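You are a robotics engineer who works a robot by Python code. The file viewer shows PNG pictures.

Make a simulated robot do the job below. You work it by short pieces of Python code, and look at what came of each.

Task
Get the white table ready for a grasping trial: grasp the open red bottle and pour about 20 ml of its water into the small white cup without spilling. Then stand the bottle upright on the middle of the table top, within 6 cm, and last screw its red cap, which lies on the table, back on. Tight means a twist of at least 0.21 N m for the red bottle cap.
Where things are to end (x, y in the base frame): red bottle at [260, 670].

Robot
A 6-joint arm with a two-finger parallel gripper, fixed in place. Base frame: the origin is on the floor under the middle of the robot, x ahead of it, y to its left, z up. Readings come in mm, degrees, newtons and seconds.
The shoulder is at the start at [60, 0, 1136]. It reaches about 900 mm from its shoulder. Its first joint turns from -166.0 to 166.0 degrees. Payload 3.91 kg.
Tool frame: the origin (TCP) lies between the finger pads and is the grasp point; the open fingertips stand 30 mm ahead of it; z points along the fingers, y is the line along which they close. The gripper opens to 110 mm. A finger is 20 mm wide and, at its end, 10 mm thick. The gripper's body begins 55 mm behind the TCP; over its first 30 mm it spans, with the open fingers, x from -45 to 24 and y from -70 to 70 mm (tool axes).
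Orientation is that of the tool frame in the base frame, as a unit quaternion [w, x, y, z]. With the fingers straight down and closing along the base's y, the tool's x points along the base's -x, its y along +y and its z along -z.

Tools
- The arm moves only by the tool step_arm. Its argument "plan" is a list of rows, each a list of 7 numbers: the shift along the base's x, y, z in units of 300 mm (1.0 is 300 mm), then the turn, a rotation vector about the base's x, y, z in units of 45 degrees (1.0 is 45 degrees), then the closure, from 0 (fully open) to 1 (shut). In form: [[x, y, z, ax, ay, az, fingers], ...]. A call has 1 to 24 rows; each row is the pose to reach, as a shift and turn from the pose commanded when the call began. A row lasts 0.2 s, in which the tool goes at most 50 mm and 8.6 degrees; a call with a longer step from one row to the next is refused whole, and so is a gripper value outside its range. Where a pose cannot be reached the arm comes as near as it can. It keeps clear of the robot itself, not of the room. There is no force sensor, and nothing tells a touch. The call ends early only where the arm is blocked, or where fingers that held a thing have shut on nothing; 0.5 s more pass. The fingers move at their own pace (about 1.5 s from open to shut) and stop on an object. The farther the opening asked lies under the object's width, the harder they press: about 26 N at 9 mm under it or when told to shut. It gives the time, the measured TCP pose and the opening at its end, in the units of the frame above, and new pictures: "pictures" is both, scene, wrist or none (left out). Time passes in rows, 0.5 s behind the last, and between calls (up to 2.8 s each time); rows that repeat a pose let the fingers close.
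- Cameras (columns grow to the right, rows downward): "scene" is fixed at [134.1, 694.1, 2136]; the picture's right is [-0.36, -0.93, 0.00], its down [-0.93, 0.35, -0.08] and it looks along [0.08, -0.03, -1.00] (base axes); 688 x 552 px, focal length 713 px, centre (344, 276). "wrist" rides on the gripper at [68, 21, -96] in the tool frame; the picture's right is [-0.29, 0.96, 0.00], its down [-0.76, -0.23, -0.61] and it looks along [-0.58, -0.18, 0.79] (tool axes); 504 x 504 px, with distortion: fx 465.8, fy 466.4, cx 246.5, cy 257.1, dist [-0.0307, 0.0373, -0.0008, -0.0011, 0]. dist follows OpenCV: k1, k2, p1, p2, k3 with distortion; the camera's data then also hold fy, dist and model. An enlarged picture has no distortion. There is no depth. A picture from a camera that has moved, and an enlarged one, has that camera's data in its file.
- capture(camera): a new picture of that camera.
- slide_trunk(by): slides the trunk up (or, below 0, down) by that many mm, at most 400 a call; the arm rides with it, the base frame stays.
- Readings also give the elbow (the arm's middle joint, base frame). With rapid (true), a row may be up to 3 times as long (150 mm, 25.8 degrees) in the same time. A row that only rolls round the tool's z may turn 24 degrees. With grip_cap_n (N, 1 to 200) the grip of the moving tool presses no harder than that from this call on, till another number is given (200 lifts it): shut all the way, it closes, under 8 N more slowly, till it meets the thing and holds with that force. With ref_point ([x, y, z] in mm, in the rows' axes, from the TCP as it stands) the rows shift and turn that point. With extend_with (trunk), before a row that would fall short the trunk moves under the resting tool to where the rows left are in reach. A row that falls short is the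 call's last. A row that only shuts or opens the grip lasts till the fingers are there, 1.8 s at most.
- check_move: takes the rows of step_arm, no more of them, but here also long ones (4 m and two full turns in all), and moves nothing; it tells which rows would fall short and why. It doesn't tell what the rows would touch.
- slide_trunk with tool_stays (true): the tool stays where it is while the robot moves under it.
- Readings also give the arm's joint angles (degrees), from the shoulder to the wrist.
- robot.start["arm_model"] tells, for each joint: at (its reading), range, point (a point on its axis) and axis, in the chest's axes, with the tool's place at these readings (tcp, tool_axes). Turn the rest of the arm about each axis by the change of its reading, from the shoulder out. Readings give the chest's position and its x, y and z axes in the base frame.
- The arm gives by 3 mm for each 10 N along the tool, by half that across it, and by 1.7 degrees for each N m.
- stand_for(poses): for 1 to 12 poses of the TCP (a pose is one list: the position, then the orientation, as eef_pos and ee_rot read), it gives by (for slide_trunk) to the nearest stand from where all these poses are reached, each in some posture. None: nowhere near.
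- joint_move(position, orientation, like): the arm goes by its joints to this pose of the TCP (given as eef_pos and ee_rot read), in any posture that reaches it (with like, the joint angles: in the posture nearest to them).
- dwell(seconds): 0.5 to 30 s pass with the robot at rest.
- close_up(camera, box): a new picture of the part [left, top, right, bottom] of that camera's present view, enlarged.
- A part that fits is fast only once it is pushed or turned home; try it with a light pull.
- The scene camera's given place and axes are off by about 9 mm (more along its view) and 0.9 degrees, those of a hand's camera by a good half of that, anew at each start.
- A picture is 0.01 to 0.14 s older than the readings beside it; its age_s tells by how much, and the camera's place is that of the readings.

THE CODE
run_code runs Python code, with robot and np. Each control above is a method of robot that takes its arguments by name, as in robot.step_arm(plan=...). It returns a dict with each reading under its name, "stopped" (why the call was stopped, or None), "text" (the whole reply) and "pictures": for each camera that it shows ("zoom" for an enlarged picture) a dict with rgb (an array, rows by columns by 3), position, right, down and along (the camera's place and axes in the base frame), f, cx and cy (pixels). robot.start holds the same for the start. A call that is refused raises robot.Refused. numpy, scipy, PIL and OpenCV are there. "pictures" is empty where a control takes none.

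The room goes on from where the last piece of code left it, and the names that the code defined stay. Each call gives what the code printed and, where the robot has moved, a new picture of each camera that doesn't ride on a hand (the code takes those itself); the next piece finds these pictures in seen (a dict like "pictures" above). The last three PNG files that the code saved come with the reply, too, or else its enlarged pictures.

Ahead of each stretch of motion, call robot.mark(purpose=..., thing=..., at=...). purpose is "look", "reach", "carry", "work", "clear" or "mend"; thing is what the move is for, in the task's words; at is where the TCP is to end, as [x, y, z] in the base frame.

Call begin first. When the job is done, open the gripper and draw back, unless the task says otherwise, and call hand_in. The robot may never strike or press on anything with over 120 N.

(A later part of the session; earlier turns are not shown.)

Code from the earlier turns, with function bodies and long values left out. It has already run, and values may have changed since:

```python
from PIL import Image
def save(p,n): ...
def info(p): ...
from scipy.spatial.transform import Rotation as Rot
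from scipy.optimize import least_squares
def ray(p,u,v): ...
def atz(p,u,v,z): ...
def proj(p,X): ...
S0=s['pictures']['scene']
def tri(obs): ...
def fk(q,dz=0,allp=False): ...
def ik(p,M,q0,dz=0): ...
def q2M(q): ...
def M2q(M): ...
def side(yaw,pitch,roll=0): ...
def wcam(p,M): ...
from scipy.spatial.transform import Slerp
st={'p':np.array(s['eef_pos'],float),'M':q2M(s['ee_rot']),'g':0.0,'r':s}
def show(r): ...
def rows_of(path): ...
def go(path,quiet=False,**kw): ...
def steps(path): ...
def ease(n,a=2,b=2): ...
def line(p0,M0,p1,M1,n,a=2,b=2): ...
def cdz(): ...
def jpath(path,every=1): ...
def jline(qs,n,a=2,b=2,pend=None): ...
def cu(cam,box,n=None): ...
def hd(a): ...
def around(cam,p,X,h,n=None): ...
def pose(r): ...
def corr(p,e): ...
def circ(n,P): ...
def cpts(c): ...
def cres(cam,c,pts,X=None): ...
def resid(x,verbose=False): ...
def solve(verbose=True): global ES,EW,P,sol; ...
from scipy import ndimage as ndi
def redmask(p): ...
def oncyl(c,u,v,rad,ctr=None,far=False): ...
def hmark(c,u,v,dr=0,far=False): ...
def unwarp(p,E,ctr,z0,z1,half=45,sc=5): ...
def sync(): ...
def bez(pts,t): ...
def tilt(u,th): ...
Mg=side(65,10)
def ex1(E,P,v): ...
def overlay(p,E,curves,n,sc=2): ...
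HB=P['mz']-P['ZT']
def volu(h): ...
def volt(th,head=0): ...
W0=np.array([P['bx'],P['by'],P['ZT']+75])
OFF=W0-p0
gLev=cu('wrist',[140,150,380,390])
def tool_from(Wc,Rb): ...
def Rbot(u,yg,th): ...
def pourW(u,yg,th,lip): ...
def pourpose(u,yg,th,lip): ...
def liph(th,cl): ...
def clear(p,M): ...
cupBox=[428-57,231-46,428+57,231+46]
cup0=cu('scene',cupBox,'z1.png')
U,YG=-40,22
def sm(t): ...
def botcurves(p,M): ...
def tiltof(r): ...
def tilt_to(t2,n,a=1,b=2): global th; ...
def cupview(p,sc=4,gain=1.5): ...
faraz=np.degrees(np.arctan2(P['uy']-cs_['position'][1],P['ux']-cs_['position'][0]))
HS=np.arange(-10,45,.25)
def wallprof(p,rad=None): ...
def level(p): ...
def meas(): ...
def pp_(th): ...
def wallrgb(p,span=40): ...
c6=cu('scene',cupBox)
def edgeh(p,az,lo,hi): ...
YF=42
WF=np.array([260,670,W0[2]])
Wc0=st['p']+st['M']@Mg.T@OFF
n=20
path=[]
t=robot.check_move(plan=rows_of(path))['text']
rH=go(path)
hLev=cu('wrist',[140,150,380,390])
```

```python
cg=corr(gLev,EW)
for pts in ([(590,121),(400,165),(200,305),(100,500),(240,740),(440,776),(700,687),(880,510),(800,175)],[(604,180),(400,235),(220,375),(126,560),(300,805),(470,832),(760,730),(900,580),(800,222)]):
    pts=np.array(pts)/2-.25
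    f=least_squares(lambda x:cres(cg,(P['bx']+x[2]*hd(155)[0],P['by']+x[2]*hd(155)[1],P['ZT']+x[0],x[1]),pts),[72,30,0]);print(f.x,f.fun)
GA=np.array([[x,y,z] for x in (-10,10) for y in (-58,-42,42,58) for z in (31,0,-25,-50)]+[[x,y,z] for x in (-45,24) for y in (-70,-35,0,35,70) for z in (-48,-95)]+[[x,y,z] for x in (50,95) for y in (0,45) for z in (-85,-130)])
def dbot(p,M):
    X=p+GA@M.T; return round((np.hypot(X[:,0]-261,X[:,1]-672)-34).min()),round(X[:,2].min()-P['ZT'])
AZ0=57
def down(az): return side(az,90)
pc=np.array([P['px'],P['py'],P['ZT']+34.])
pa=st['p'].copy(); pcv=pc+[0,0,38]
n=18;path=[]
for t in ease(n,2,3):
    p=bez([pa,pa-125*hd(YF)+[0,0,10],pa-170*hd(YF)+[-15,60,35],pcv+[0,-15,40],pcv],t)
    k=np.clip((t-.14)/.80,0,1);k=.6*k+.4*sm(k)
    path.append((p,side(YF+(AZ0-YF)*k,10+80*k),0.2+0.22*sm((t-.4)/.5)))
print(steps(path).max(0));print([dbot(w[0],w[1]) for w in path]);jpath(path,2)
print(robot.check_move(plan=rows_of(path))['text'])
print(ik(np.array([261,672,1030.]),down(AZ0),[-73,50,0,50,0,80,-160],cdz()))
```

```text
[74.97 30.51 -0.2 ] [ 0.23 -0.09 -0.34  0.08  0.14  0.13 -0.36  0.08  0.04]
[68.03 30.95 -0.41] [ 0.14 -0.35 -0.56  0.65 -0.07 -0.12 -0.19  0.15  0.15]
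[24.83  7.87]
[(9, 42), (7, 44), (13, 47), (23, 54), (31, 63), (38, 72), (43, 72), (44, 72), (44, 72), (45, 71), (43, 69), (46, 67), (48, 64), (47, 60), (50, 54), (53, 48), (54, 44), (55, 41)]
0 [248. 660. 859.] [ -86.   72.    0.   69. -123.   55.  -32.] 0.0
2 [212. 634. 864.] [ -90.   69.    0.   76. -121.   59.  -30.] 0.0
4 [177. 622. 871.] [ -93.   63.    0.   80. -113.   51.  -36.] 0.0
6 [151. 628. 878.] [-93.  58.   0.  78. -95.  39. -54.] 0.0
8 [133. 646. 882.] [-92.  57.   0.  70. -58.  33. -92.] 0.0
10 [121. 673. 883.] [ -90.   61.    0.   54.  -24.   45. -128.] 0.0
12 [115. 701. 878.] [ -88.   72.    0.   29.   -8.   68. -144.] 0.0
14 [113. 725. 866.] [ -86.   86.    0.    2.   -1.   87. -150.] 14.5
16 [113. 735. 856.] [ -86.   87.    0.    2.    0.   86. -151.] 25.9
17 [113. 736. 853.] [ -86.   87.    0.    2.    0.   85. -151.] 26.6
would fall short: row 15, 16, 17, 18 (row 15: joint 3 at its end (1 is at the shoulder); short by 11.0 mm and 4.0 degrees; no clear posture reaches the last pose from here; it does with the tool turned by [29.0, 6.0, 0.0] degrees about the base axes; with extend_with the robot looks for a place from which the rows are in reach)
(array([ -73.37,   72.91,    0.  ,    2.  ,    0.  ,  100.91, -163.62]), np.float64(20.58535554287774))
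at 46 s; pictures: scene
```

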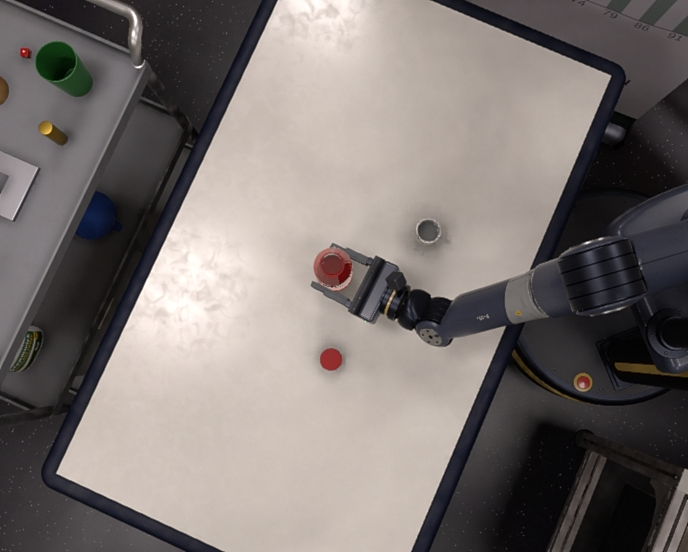

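```python
sh=-30*hd(73.4)
BN=np.array([261,672.5,0])+sh
for z in (1000,1040): print(ik(BN+[0,0,z],down(57),[-73,50,0,50,0,80,-160],0),ik(BN+[0,0,z],down(57),[-73,50,0,50,0,80,-160],-100))
print(robot.stand_for(poses=[[float(x) for x in BN+[0,0,z]]+M2q(down(a)) for z in (990,1015) for a in (57,-33,-107,-200,-270)])['text'])
for az,pt in ((70,75),(65,74),(60,74),(75,76)):
    M=side(az,pt);p=np.array([P['px'],P['py'],P['ZT']+11])-24*M[:,2]
    print(az,pt,ik(p,M,[-86,70,0,30,0,70,-160],cdz()),ik(BN+[0,0,985]-24*M[:,2],side(57,pt),[-73,70,0,30,0,70,-160],cdz()))
pa=st['p'].copy()
path=[(bez([pa,pa+[0,0,10],pa+sh+[0,0,10],pa+sh+[0,0,-.3]],t),st['M']) for t in ease(6,1,2)]
robot.mark(purpose='carry',thing='red bottle',at=[float(x) for x in path[-1][0]])
rI=go(path); print(tiltof(rI)[0],clear(*pose(rI)))
```

```text
(array([ -73.38,   73.19,    0.  ,   22.89,    0.  ,   83.91, -163.61]), np.float64(4.3148366675646114e-13)) (array([ -73.38,   70.85,    0.  ,   10.52,    0.  ,   98.63, -163.61]), np.float64(3.6326185828097717e-13))
(array([ -73.38,   71.36,    0.  ,   19.71,    0.  ,   88.93, -163.61]), np.float64(5.310430620217347e-13)) (array([ -73.38,   71.73,    0.  ,    2.  ,    0.  ,  105.77, -163.61]), np.float64(2.522157092081061))
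by: None
70 75 (array([ -87.28,   82.72,    0.  ,   19.25,   -4.92,   63.77, -161.08]), np.float64(2.2658708555093683e-11)) (array([ -74.81,   55.3 ,    0.  ,   40.18,   -4.82,   70.27, -161.12]), np.float64(3.114176227227248e-13))
65 74 (array([ -87.82,   82.28,    0.  ,   20.37,   -6.91,   62.72, -154.79]), np.float64(4.646387178588342e-13)) (array([ -74.97,   54.62,    0.  ,   41.62,   -5.24,   68.58, -160.76]), np.float64(4.27090337793483e-13))
60 74 (array([ -88.24,   83.  ,    0.  ,   18.84,   -8.33,   64.22, -149.04]), np.float64(1.0329812623688327e-11)) (array([ -75.02,   54.65,    0.  ,   41.58,   -5.25,   68.61, -160.7 ]), np.float64(2.9796254794446984e-13))
75 76 (array([ -86.79,   83.41,    0.  ,   17.61,   -3.12,   65.3 , -167.23]), np.float64(4.5463828514208985e-13)) (array([ -74.66,   56.02,    0.  ,   38.69,   -4.43,   71.99, -161.45]), np.float64(3.811654767609391e-13))
t 47.6 pos [249.5, 639.4, 857.6] err [2.6 1.7 0.1] rot err [-0.21 -0.09  0.04] open 66.5 q [-85.6, 70.5, 0.0, 74.1, -125.3, 56.3, -28.7] chest [0.4, 1.2, 1035.9] stopped None
0.23 (np.float64(0.2), np.float64(40.4))
at 48 s; pictures: scene
```

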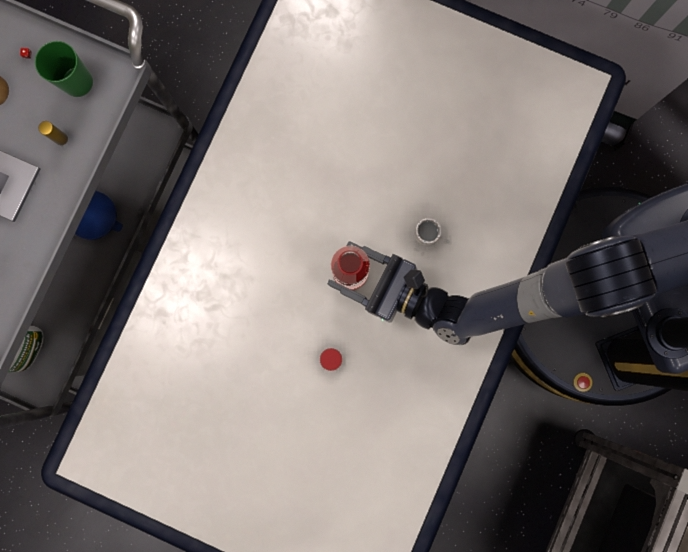

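```python
pp,MM=pose(rI);BN=pp+MM@Mg.T@OFF;BN[2]=0;print(BN)
for d in (0,10,20):
  for z in (990,1015):
    print(d,z,[robot.stand_for(poses=[[float(x) for x in BN-d*hd(73)+[0,0,z]]+M2q(down(a))])['text'] for a in (57,-33,-107,-200,-270)])
def chk(path): return robot.check_move(plan=rows_of(path))['text']
pre=[(st['p']-100*hd(YF),st['M']),(np.array([150,600,950.]),side(50,50)),(BN+[-10,-40,1000],side(57,80))]
for d in (0,10,20): print(d,chk(pre+[(BN-d*hd(73)+[0,0,1000],down(a)) for a in (57,0,-60,-100)]))
```

```text
[254.   642.92   0.  ]
0 990 ['by: None', 'by: None', 'by: None', 'by: None', 'by: None']
0 1015 ['by: None', 'by: None', 'by: None', 'by: None', 'by: None']
10 990 ['by: None', 'by: 100.0', 'by: 100.0', 'by: None', 'by: None']
10 1015 ['by: None', 'by: None', 'by: None', 'by: None', 'by: None']
20 990 ['by: 100.0', 'by: 100.0', 'by: 100.0', 'by: 100.0', 'by: 100.0']
20 1015 ['by: 100.0', 'by: 100.0', 'by: 100.0', 'by: 100.0', 'by: 100.0']
0 every row is in reach
10 every row is in reach
20 every row is in reach
at 48 s; pictures: scene
```

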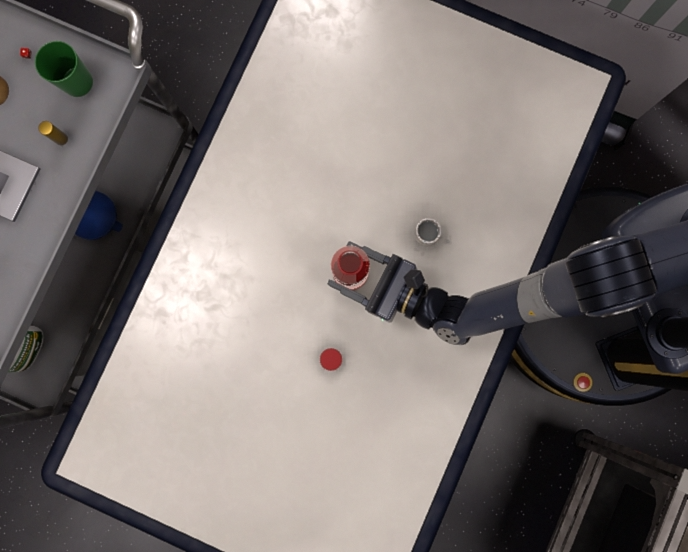

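```python
def dbot(p,M):
    X=p+GA@M.T; return round((np.hypot(X[:,0]-BN[0],X[:,1]-BN[1])-34).min()),round(X[:,2].min()-P['ZT'])
AZC,PTC=65,74
Mc=side(AZC,PTC); pc=np.array([P['px'],P['py'],P['ZT']+12.5])-24*Mc[:,2]
pa=st['p'].copy(); pcv=pc-28*Mc[:,2]-[1.5,1.5,0]
n=17;path=[]
for t in ease(n,2,3):
    p=bez([pa,pa-115*hd(YF)+[0,0,10],pa-150*hd(YF)+[-20,60,35],pcv+[0,-15,40],pcv],t)
    k=np.clip((t-.14)/.80,0,1);k=.6*k+.4*sm(k)
    path.append((p,side(YF+(AZC-YF)*k,10+(PTC-10)*k),0.18+0.24*sm((t-.4)/.5)))
print(steps(path).max(0));print([dbot(w[0],w[1]) for w in path])
path=[(pa,st['M'],0.18)]+path
t=chk(path); assert 'every row' in t,t
robot.mark(purpose='clear',thing='red bottle',at=[float(x) for x in pa])
r=go(path[:1])
assert r['opening']>82
sI=around('scene',S0,BN+[0,0,900],46)
robot.mark(purpose='reach',thing='red cap',at=[float(x) for x in pc])
rJ=go(path[1:])
wJ=robot.capture(camera='wrist')['pictures']['wrist']
overlay(wJ,EW,[cpts(circ('capt',P)),cpts(circ('capb',P))],'a.png')
jCap=around('wrist',corr(wJ,EW),np.array([P['px'],P['py'],P['ZT']+10]),80,'b.png')
sJ=around('scene',corr(S0,ES),BN+[0,0,900],46)
overlay(sJ,ES,[cpts((BN[0],BN[1],P['kz'],P['kr'])),cpts((BN[0],BN[1],P['ZT']+1,P['br']))],'c.png')
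```

```text
[23.77  7.01]
[(8, 41), (6, 44), (11, 47), (18, 55), (24, 63), (29, 72), (30, 72), (30, 71), (32, 69), (37, 67), (45, 63), (49, 58), (52, 52), (58, 44), (62, 38), (63, 33), (64, 30)]
t 48.4 pos [249.1, 639.4, 858.0] err [2.2 1.7 0.5] rot err [-0.18 -0.17  0.01] open 90.3 q [-85.6, 70.5, 0.0, 74.0, -125.2, 56.3, -28.9] chest [0.3, 1.0, 1035.9] stopped None
t 52.3 pos [105.7, 722.5, 843.1] err [ 0.2  1.3 -0.4] rot err [-0.28 -0.11 -0.19] open 65.4 q [-88.1, 77.5, 0.0, 25.0, -7.1, 63.1, -154.3] chest [0.2, 1.3, 1035.9] stopped None
at 52 s; pictures: scene, a.png, b.png, c.png
```

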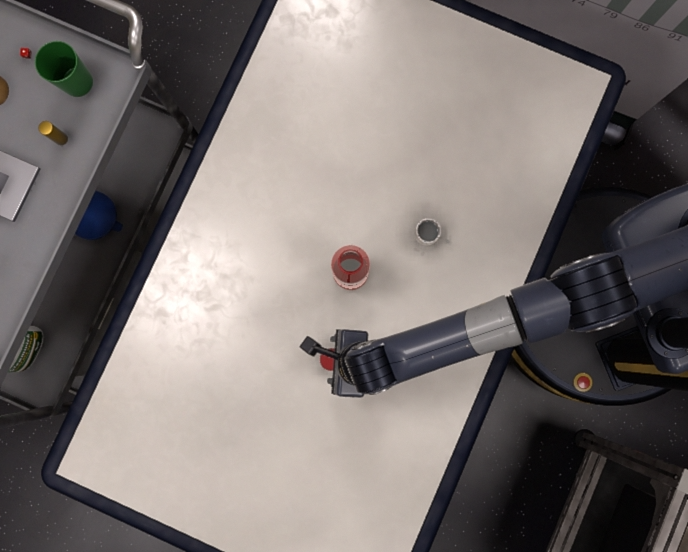

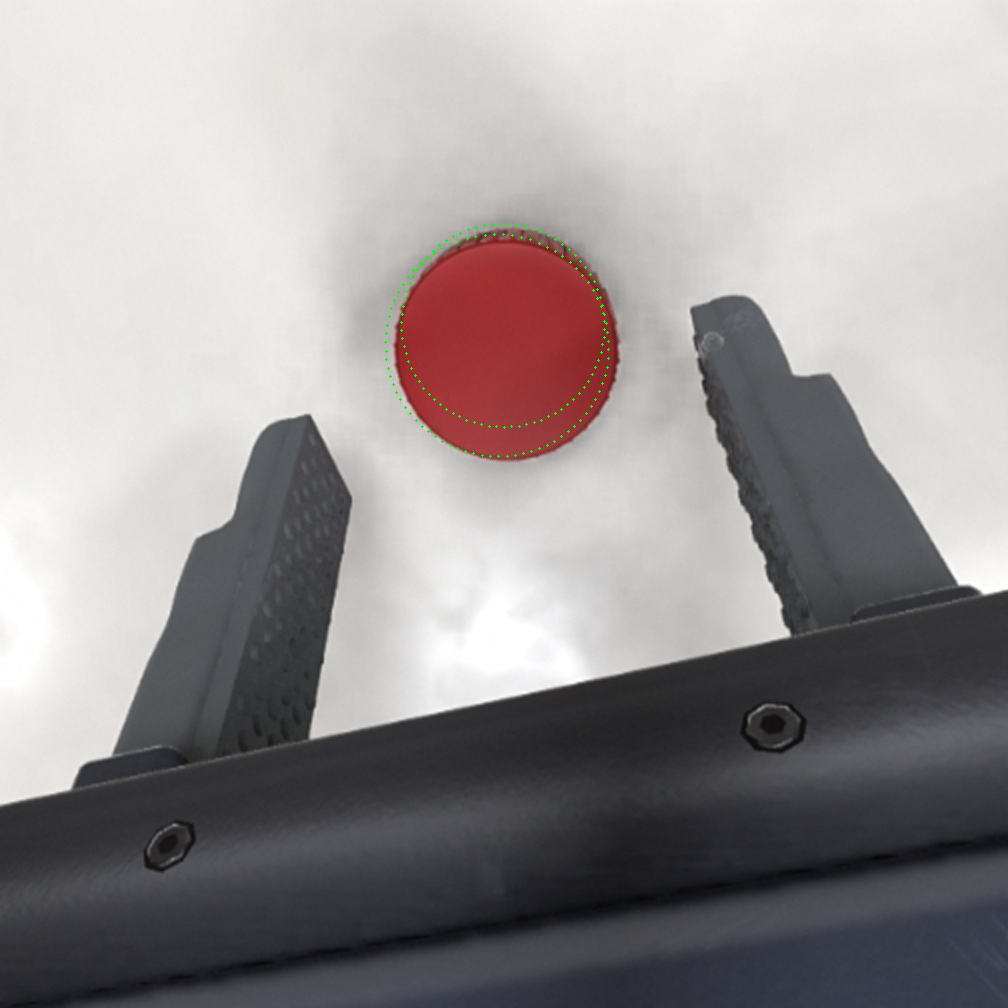

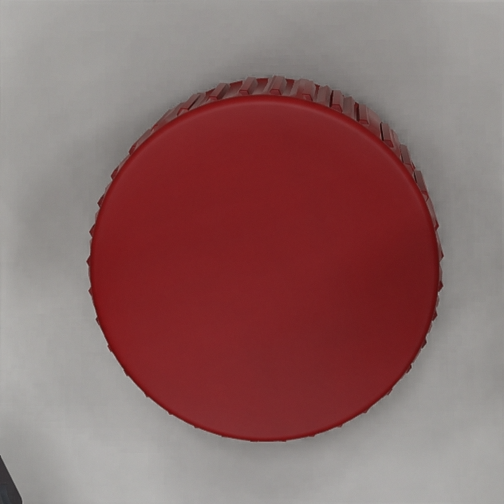

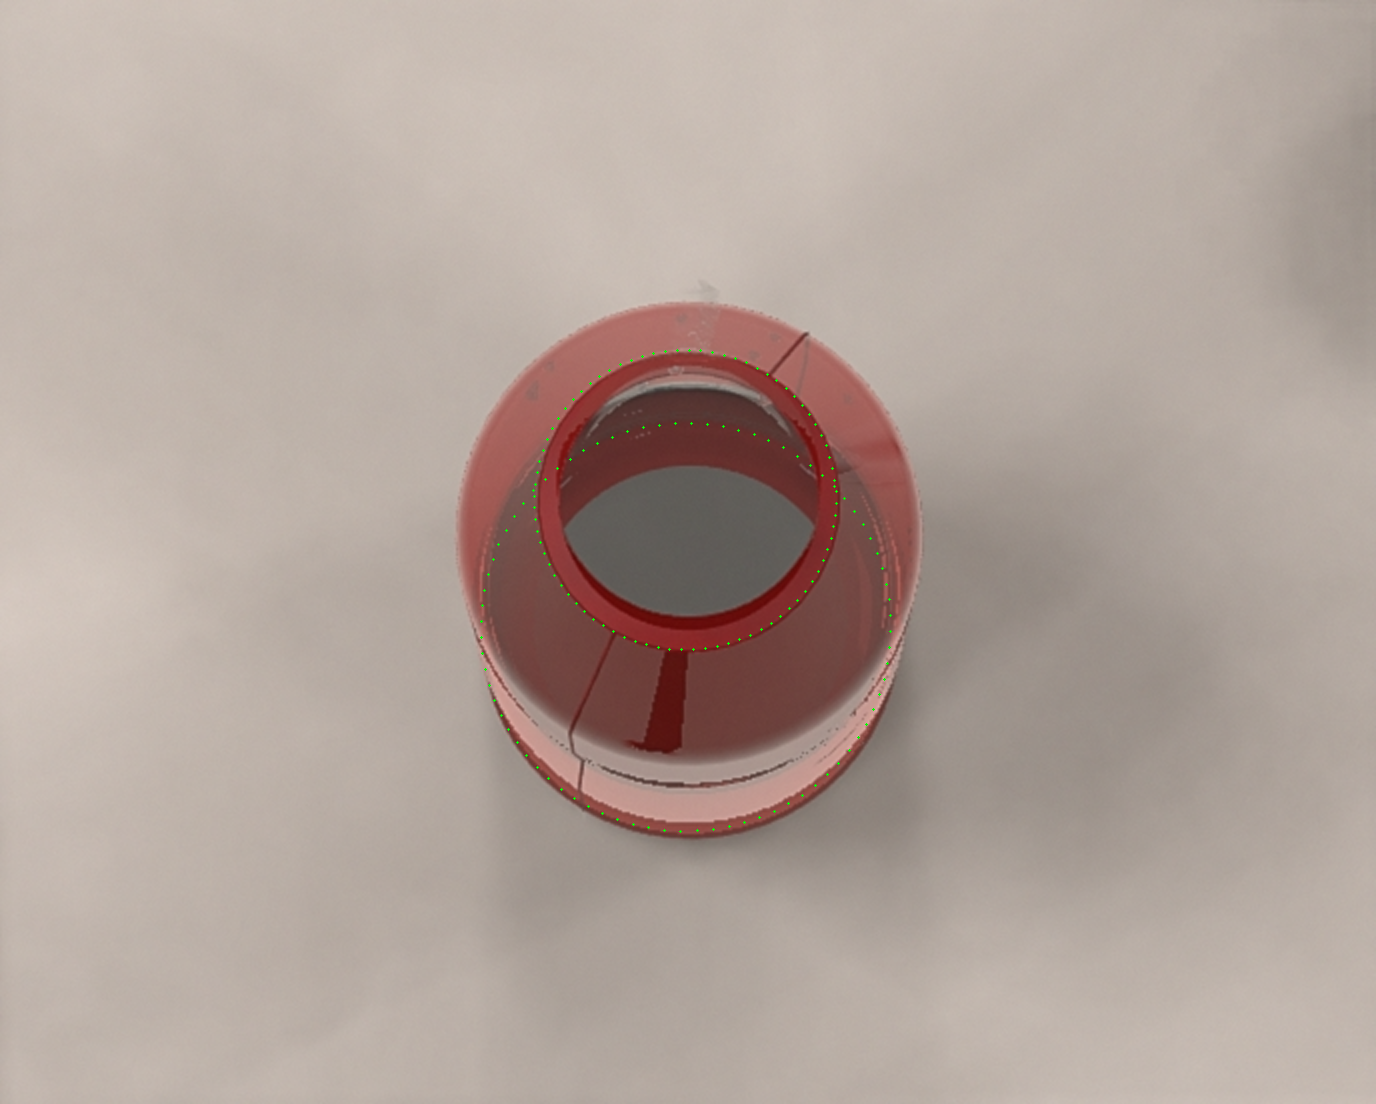

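```python
cj=corr(jCap,EW)
tp=[(91,268),(265,96),(440,268),(265,441),(141,146),(388,146),(142,390),(388,390)]
f=least_squares(lambda x:cres(cj,(x[0],x[1],P['ZT']+P['ph']-1,x[2]),tp),[P['px'],P['py'],20.5]);print(f.x,f.fun)
CX=f.x[:2]*.8+.2*np.array([P['px'],P['py']])
pc=np.array([CX[0],CX[1],P['ZT']+12.5])-24*Mc[:,2]-[0.3,1.3,-.3]
robot.mark(purpose='reach',thing='red cap',at=[float(x) for x in pc])
path=line(st['p'],st['M'],pc,Mc,4,1,2)
path=[(*w,st['g']) for w in path]+[(pc,Mc,1.0)]
t=chk(path); assert 'every row' in t,t
rK=go(path,grip_cap_n=20)
wK=robot.capture(camera='wrist')['pictures']['wrist']
overlay(wK,EW,[cpts((CX[0],CX[1],P['ZT']+P['ph']-1,20.4)),cpts((CX[0],CX[1],P['ZT'],20.4))],'a.png')
kCap=cu('wrist',[165,125,345,305],'b.png')
```

```text
[113.62 733.57  20.75] [-0.02 -0.06  0.07  0.03 -0.02  0.07  0.08 -0.15]
t 54.7 pos [111.1, 727.8, 816.0] err [ 0.7  1.1 -0.9] rot err [-0.16 -0.3  -0.2 ] open 40.7 q [-87.8, 81.5, 0.0, 21.5, -7.3, 62.4, -154.5] chest [0.2, 1.3, 1035.9] stopped None
at 55 s; pictures: scene, a.png, b.png
```

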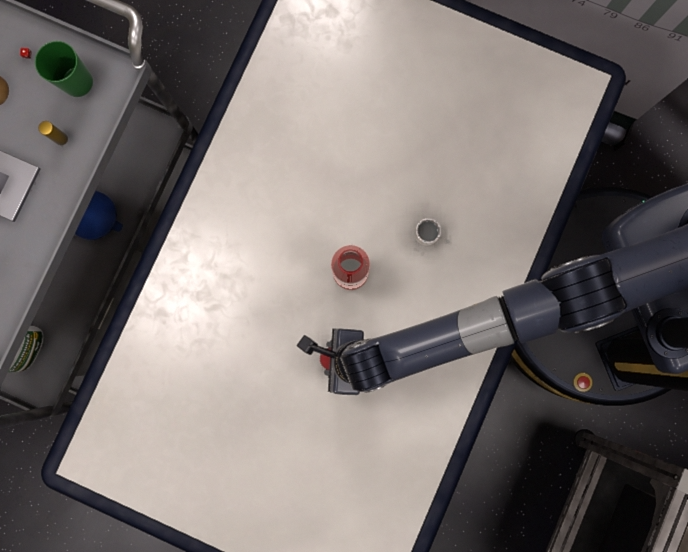

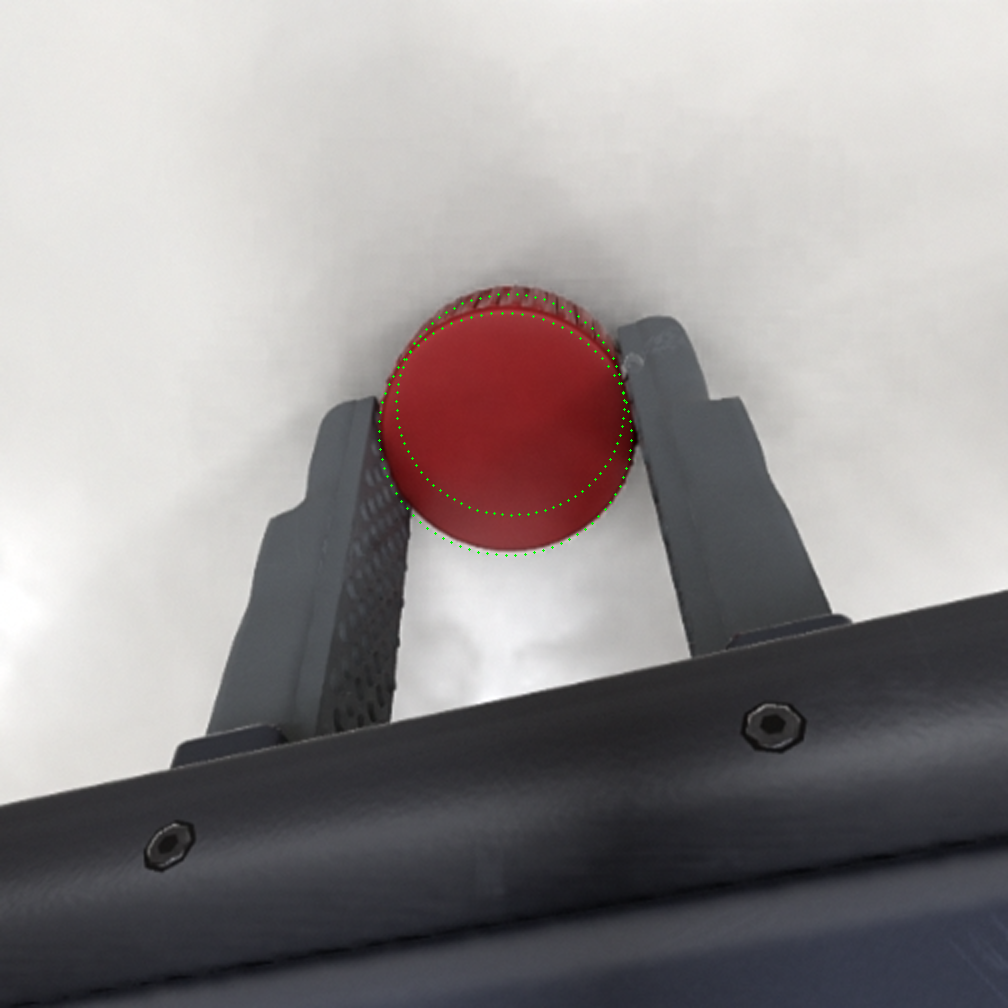

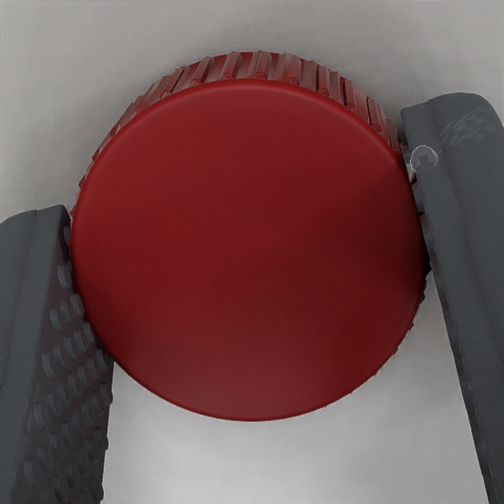

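```python
ck=corr(kCap,EW)
tpk=[(72,250),(250,80),(428,255),(252,421),(130,123),(370,127),(130,376),(372,378)]
f=least_squares(lambda x:cres(ck,(x[0],x[1],P['ZT']+P['ph']-1,x[2]),tpk),[P['px'],P['py'],20.5]);print(f.x,f.fun)
pK,MK=pose(rK)
CB=MK.T@(np.array([f.x[0],f.x[1],P['ZT']])-pK); CAXIS=MK.T@[0,0,1]; print('cap bottom centre in tool',CB,CAXIS)
f=least_squares(lambda x:cres(corr(sJ,ES),(x[0],x[1],P['kz'],x[2]),np.array([(538,502),(840,502),(689,351),(689,652)])/2-.25),[BN[0],BN[1],21]);print(f.x,f.fun)
BN=np.array([*(0.5*BN[:2]+0.5*f.x[:2]),0])
Mb=side(60,PTC)
pb=BN+[0,0,P['mz']+12]-Mb@CB
robot.mark(purpose='carry',thing='red cap',at=[float(x) for x in pb-[0,0,22]])
r=robot.slide_trunk(by=105); st['p']=st['p']+[0,0,105]; st['r']=r; show(r)
err=pose(r)[0]-st['p']
pa=st['p'].copy();pb=pb-err
sl=Slerp([0,1],Rot.from_matrix([st['M'],Mb]))
path=[(bez([pa,pa+[5,-12,120],pb+[-55,28,35],pb],t),sl(t).as_matrix()) for t in ease(12,2,3)]
print(steps(path).max(0),[(round(np.linalg.norm((w[0]+w[1]@CB-BN)[:2])),round((w[0]+w[1]@CB)[2]-P['mz'])) for w in path])
t=chk(path); assert 'every row' in t,t
rL=go(path)
pL,ML=pose(rL);print('cap bottom - mouth',pL+ML@CB-BN-[0,0,P['mz']])
wL=robot.capture(camera='wrist')['pictures']['wrist']
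def bcur(): return [cpts((BN[0],BN[1],P['ZT']+h,r_)) for h,r_ in [(1,33),(143,33.3),(P['kz']-P['ZT'],21),(HB,17.7)]]
lCap=cu('wrist',[135,65,375,305]); overlay(lCap,EW,bcur(),'a.png')
lC2=cu('wrist',[165,125,345,305],'b.png')
sL=around('scene',corr(S0,ES),BN+[0,0,900],46); cb=pL+ML@CB
overlay(sL,ES,bcur()[2:3]+[cpts((cb[0],cb[1],cb[2]+18,20.7))],'c.png')
```

```text
[114.51 734.04  20.56] [-0.01  0.02 -0.   -0.09  0.01 -0.05  0.03  0.08]
cap bottom centre in tool [-2.82  0.22 35.6 ] [ 0.28  0.01 -0.96]
[253.55 642.49  20.92] [-0.03 -0.03  0.03  0.03]
t 56.5 pos [112.2, 730.0, 919.9] err [ 1.8  3.3 -2. ] rot err [-0.16 -0.3  -0.2 ] open 40.2 q [-87.8, 81.6, 0.0, 21.3, -7.3, 62.5, -154.5] chest [-0.5, 1.4, 1140.5] stopped None
[30.75  0.53] [(165, -84), (161, -62), (150, -33), (135, -10), (117, 7), (97, 19), (76, 26), (54, 28), (31, 26), (16, 21), (6, 17), (4, 14)]
t 59.2 pos [248.3, 634.9, 1031.9] err [ 0.1  1.5 -0.4] rot err [ 0.04 -0.14 -0.31] open 40.2 q [-74.7, 58.3, 0.0, 48.8, -4.9, 57.5, -163.0] chest [-0.1, 1.1, 1140.5] stopped None
cap bottom - mouth [-1.61 -1.76 13.55]
at 59 s; pictures: scene, a.png, b.png, c.png
```

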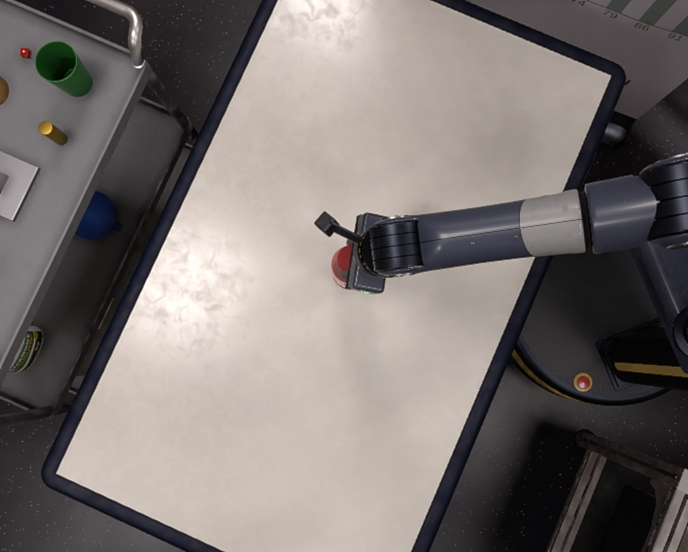

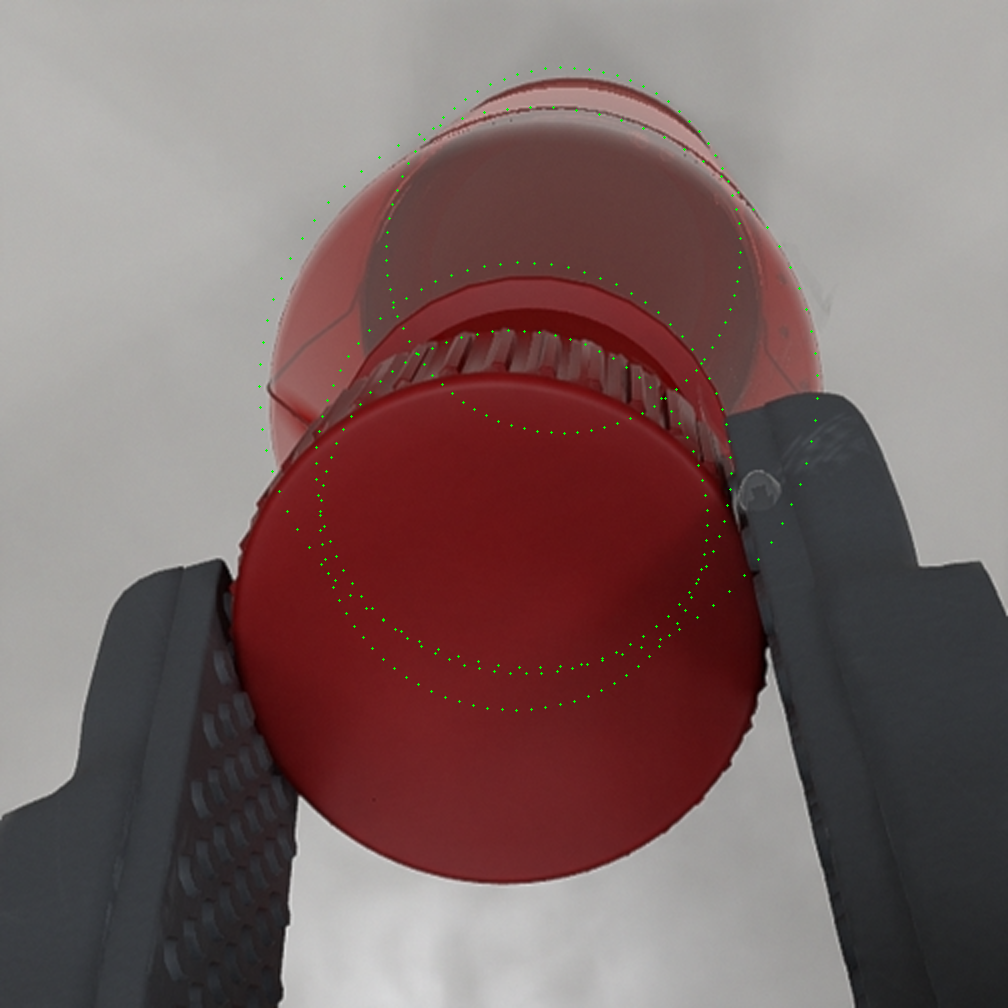

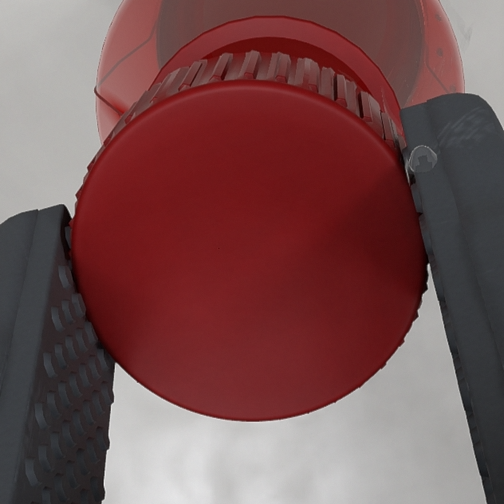

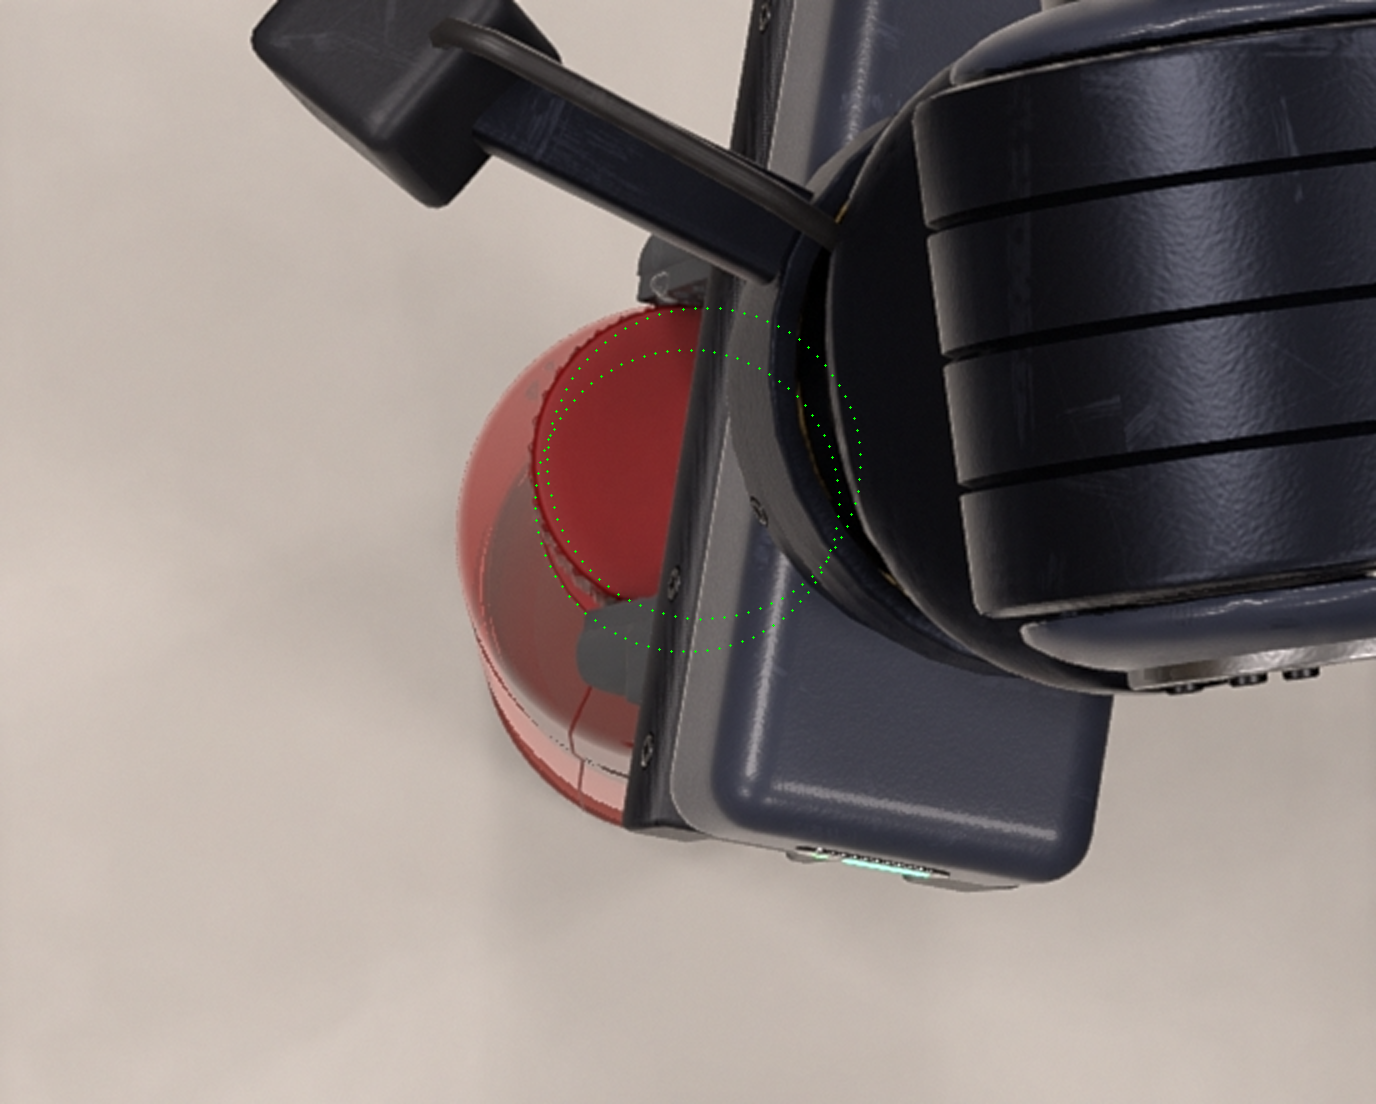

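```python
cl=corr(lCap,EW)
col=np.array([(362,360),(400,322),(460,289),(530,277),(600,288),(660,319),(705,366),(724,405)])/2-.25
sho=np.array([(271,400),(290,297),(340,215),(780,240),(812,320),(822,385)])/2-.25
f=least_squares(lambda x:np.r_[cres(cl,(x[0],x[1],P['kz'],20.92),col),cres(cl,(x[0],x[1],P['ZT']+140,x[2]),sho)*.5],[BN[0],BN[1],33.5]);print(f.x,f.fun)
dW=cb[:2]-f.x[:2];print('cap-bottle, wrist',dW)
cs2=corr(sL,ES)
f2=least_squares(lambda x:cres(cs2,(x[0],x[1],cb[2]+18,20.75),np.array([(531,460),(548,388),(590,338),(650,309),(548,532),(590,582)])/2-.25),BN[:2]);print(f2.x,f2.fun)
dS=f2.x-[253.55,642.49];print('cap-bottle, scene',dS)
```

```text
[253.59 641.2   33.28] [ 0.24  0.07 -0.05 -0.13 -0.09  0.05  0.11 -0.04  0.03 -0.07 -0.17  0.19 -0.01  0.02]
cap-bottle, wrist [-1.43 -0.25]
[253.29 642.8 ] [-0.05  0.05  0.   -0.03  0.03 -0.03]
cap-bottle, scene [-0.26  0.31]
at 59 s; pictures: none, as the robot has not moved
```

```python
pa=st['p'].copy()
path=[(pa+[.8*min(1,t*2),0,-19*t],st['M']) for t in ease(4,0,2)]
r=go(path); pp,MM=pose(r);print('cap bottom - mouth',pp+MM@CB-BN-[0,0,P['mz']])
if pp[2]-st['p'][2]<1.3:
    r=go(line(st['p'],st['M'],st['p']-[0,0,8],st['M'],3,0,1)); pp,MM=pose(r);print('cap bottom - mouth',pp+MM@CB-BN-[0,0,P['mz']])
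mCap=cu('wrist',[135,65,375,305]); overlay(mCap,EW,bcur(),'a.png')
sM=around('scene',corr(S0,ES),BN+[0,0,900],46); cb=pp+MM@CB
overlay(sM,ES,bcur()[:3]+[cpts((cb[0],cb[1],cb[2]+18,20.7))],'c.png')
```

```text
t 60.3 pos [247.8, 635.6, 1011.6] err [-1.2  2.2 -1.7] rot err [-0.05 -0.2  -0.32] open 40.2 q [-74.7, 59.7, 0.0, 49.6, -5.1, 55.3, -162.8] chest [-0.2, 1.1, 1140.5] stopped None
cap bottom - mouth [-2.07 -1.12 -6.75]
t 61.1 pos [249.8, 635.0, 1005.1] err [ 0.8  1.6 -0.2] rot err [-0.05 -0.2  -0.32] open 40.2 q [-74.6, 60.3, 0.0, 49.7, -5.1, 54.6, -162.8] chest [-0.2, 1.0, 1140.6] stopped None
cap bottom - mouth [ -0.07  -1.72 -13.25]
at 61 s; pictures: scene, a.png, c.png
```

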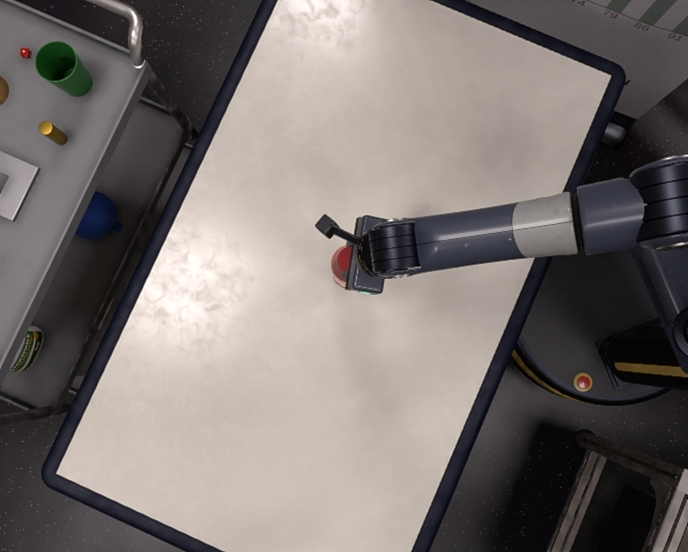

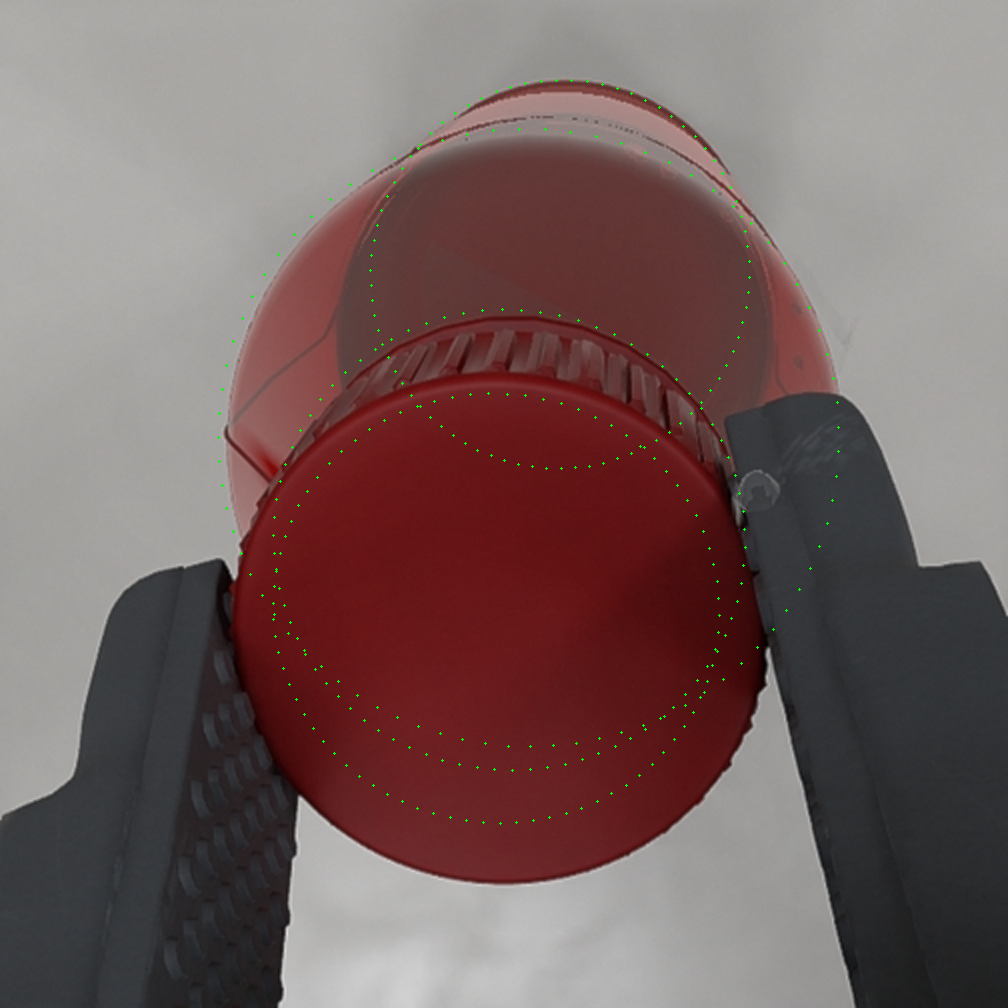

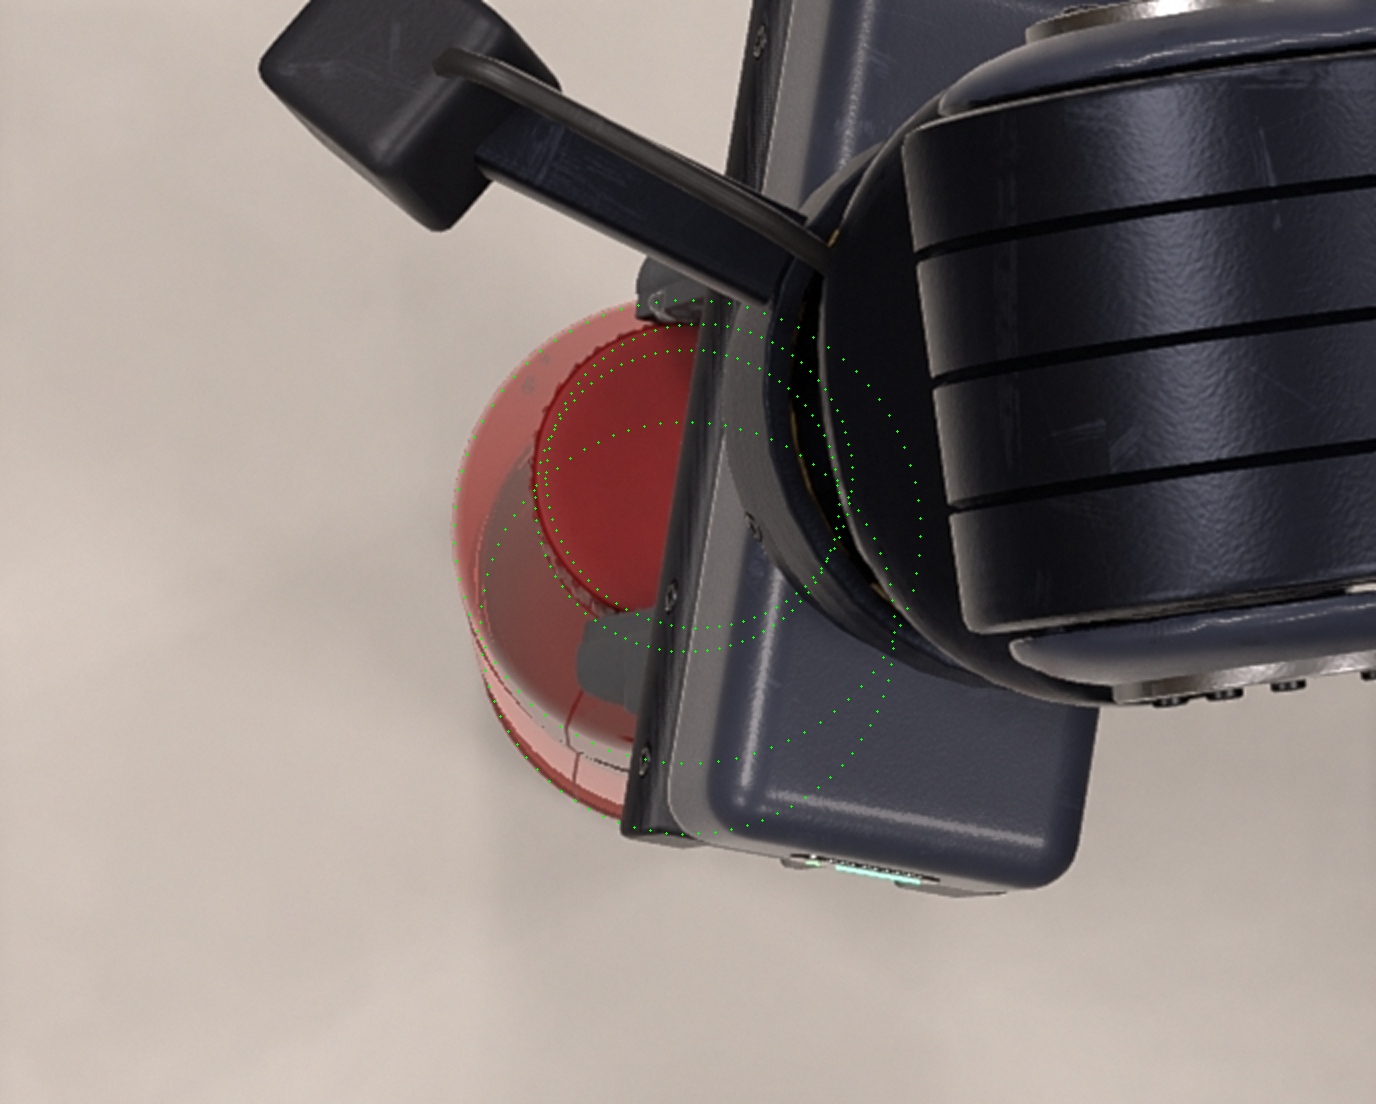

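```python
AZ=60
pa=st['p'].copy();Ma=st['M'];piv=pa+Ma@[0,0,24]
pv_=np.array([254.0-.3,641.6-1.6,1004.0]);piv2=pv_-[0,0,24]
path=[(pa,Ma,.48)]
for t in ease(5,1,1):
    M=side(AZ,PTC+(90-PTC)*t);path.append((piv+(piv2-piv)*t-M@[0,0,24],M,.48))
t=chk(path); assert 'every row' in t,t
robot.mark(purpose='reach',thing='red cap',at=[float(x) for x in pv_])
rN=go(path)
nCap=cu('wrist',[135,65,375,305]); overlay(nCap,EW,bcur()[:3]+[cpts((BN[0],BN[1],988,20.6))],'a.png')
print(chk([(pv_,down(AZ-a)) for a in range(20,341,20)]))
```

```text
t 63.8 pos [254.3, 641.3, 1004.0] err [0.6 1.3 0. ] rot err [-0.1  -0.06 -0.16] open 57.4 q [-73.2, 72.4, 0.0, 24.3, -0.1, 83.3, -166.6] chest [-0.1, 1.2, 1140.6] stopped None
would fall short: row 10, 11, 12, 13, 14, 15, 16, 17 (row 10: joint 6 at its end (1 is at the shoulder); short by 2.0 mm and 153.0 degrees; another posture of the arm reaches the last pose; with extend_with the robot looks for a place from which the rows are in reach)
at 64 s; pictures: scene, a.png
```

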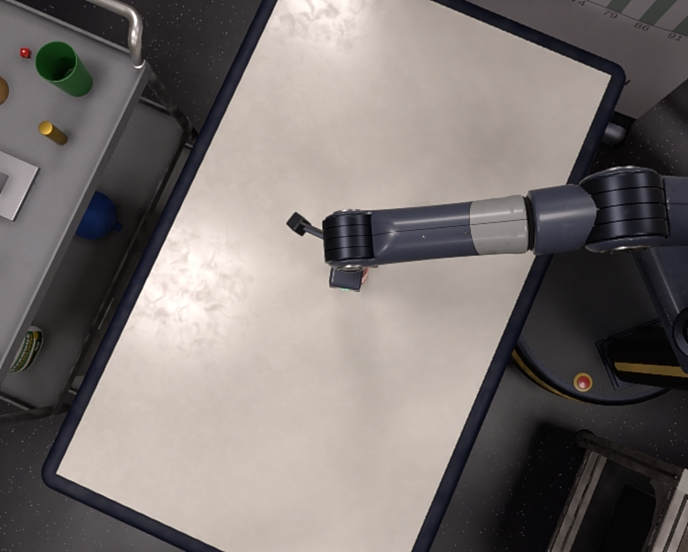

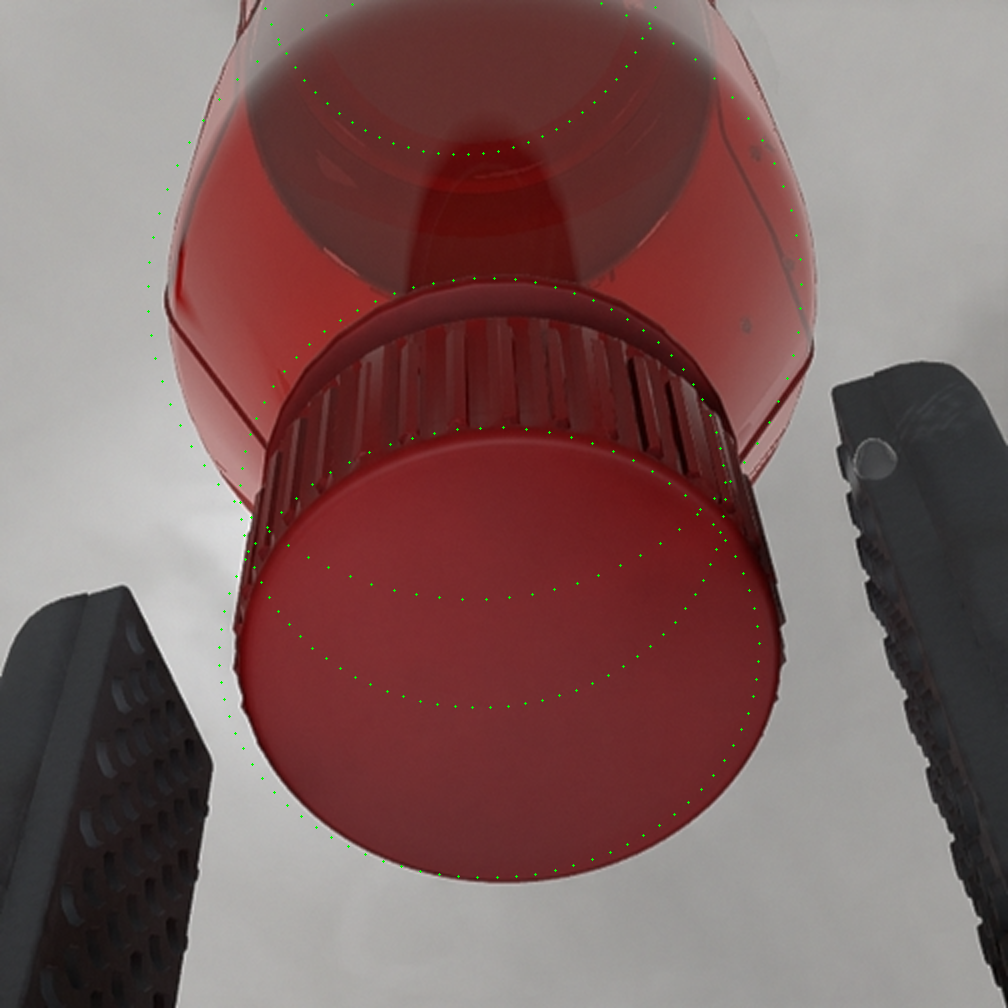

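```python
cn=corr(nCap,EW)
top=np.array([(238,660),(510,882),(781,660),(510,430),(300,797),(715,800),(400,863),(620,863)])/2-.25
col=np.array([(280,412),(340,335),(420,293),(500,279),(590,294),(670,340),(720,403)])/2-.25
f=least_squares(lambda x:np.r_[cres(cn,(x[0],x[1],x[2],20.6),top),cres(cn,(x[0],x[1],x[3],20.92),col)],[BN[0],BN[1],988,963]);print(f.x,f.fun)
pN,MN=pose(rN);print('cap top in tool',MN.T@(f.x[:3]-pN))
def totool(c,r):
    p,M=pose(r);q=dict(c);q.update(position=M.T@(c['position']-p),right=M.T@c['right'],down=M.T@c['down'],along=M.T@c['along']);return q
ct=totool(cn,rN)
for uv in ((125,586),(213,768),(832,388)): print(atz(ct,uv[0]/2-.25,uv[1]/2-.25,P['fz']))
rows=[[0,0,0,0,0,-a/45,.48] for a in range(20,341,20)]
print(robot.check_move(plan=rows)['text'])
```

```text
[254.84 641.51 988.48 963.  ] [ 0.11  0.05  0.05  0.07 -0.27  0.04 -0.07  0.22 -0.07  0.11  0.03  0.07 -0.05 -0.13 -0.14]
cap top in tool [ 0.47  0.33 15.52]
[  8.51 -30.11  30.86]
[-11.24 -30.12  30.86]
[ 8.65 29.2  30.86]
every row is in reach
at 64 s; pictures: scene
```

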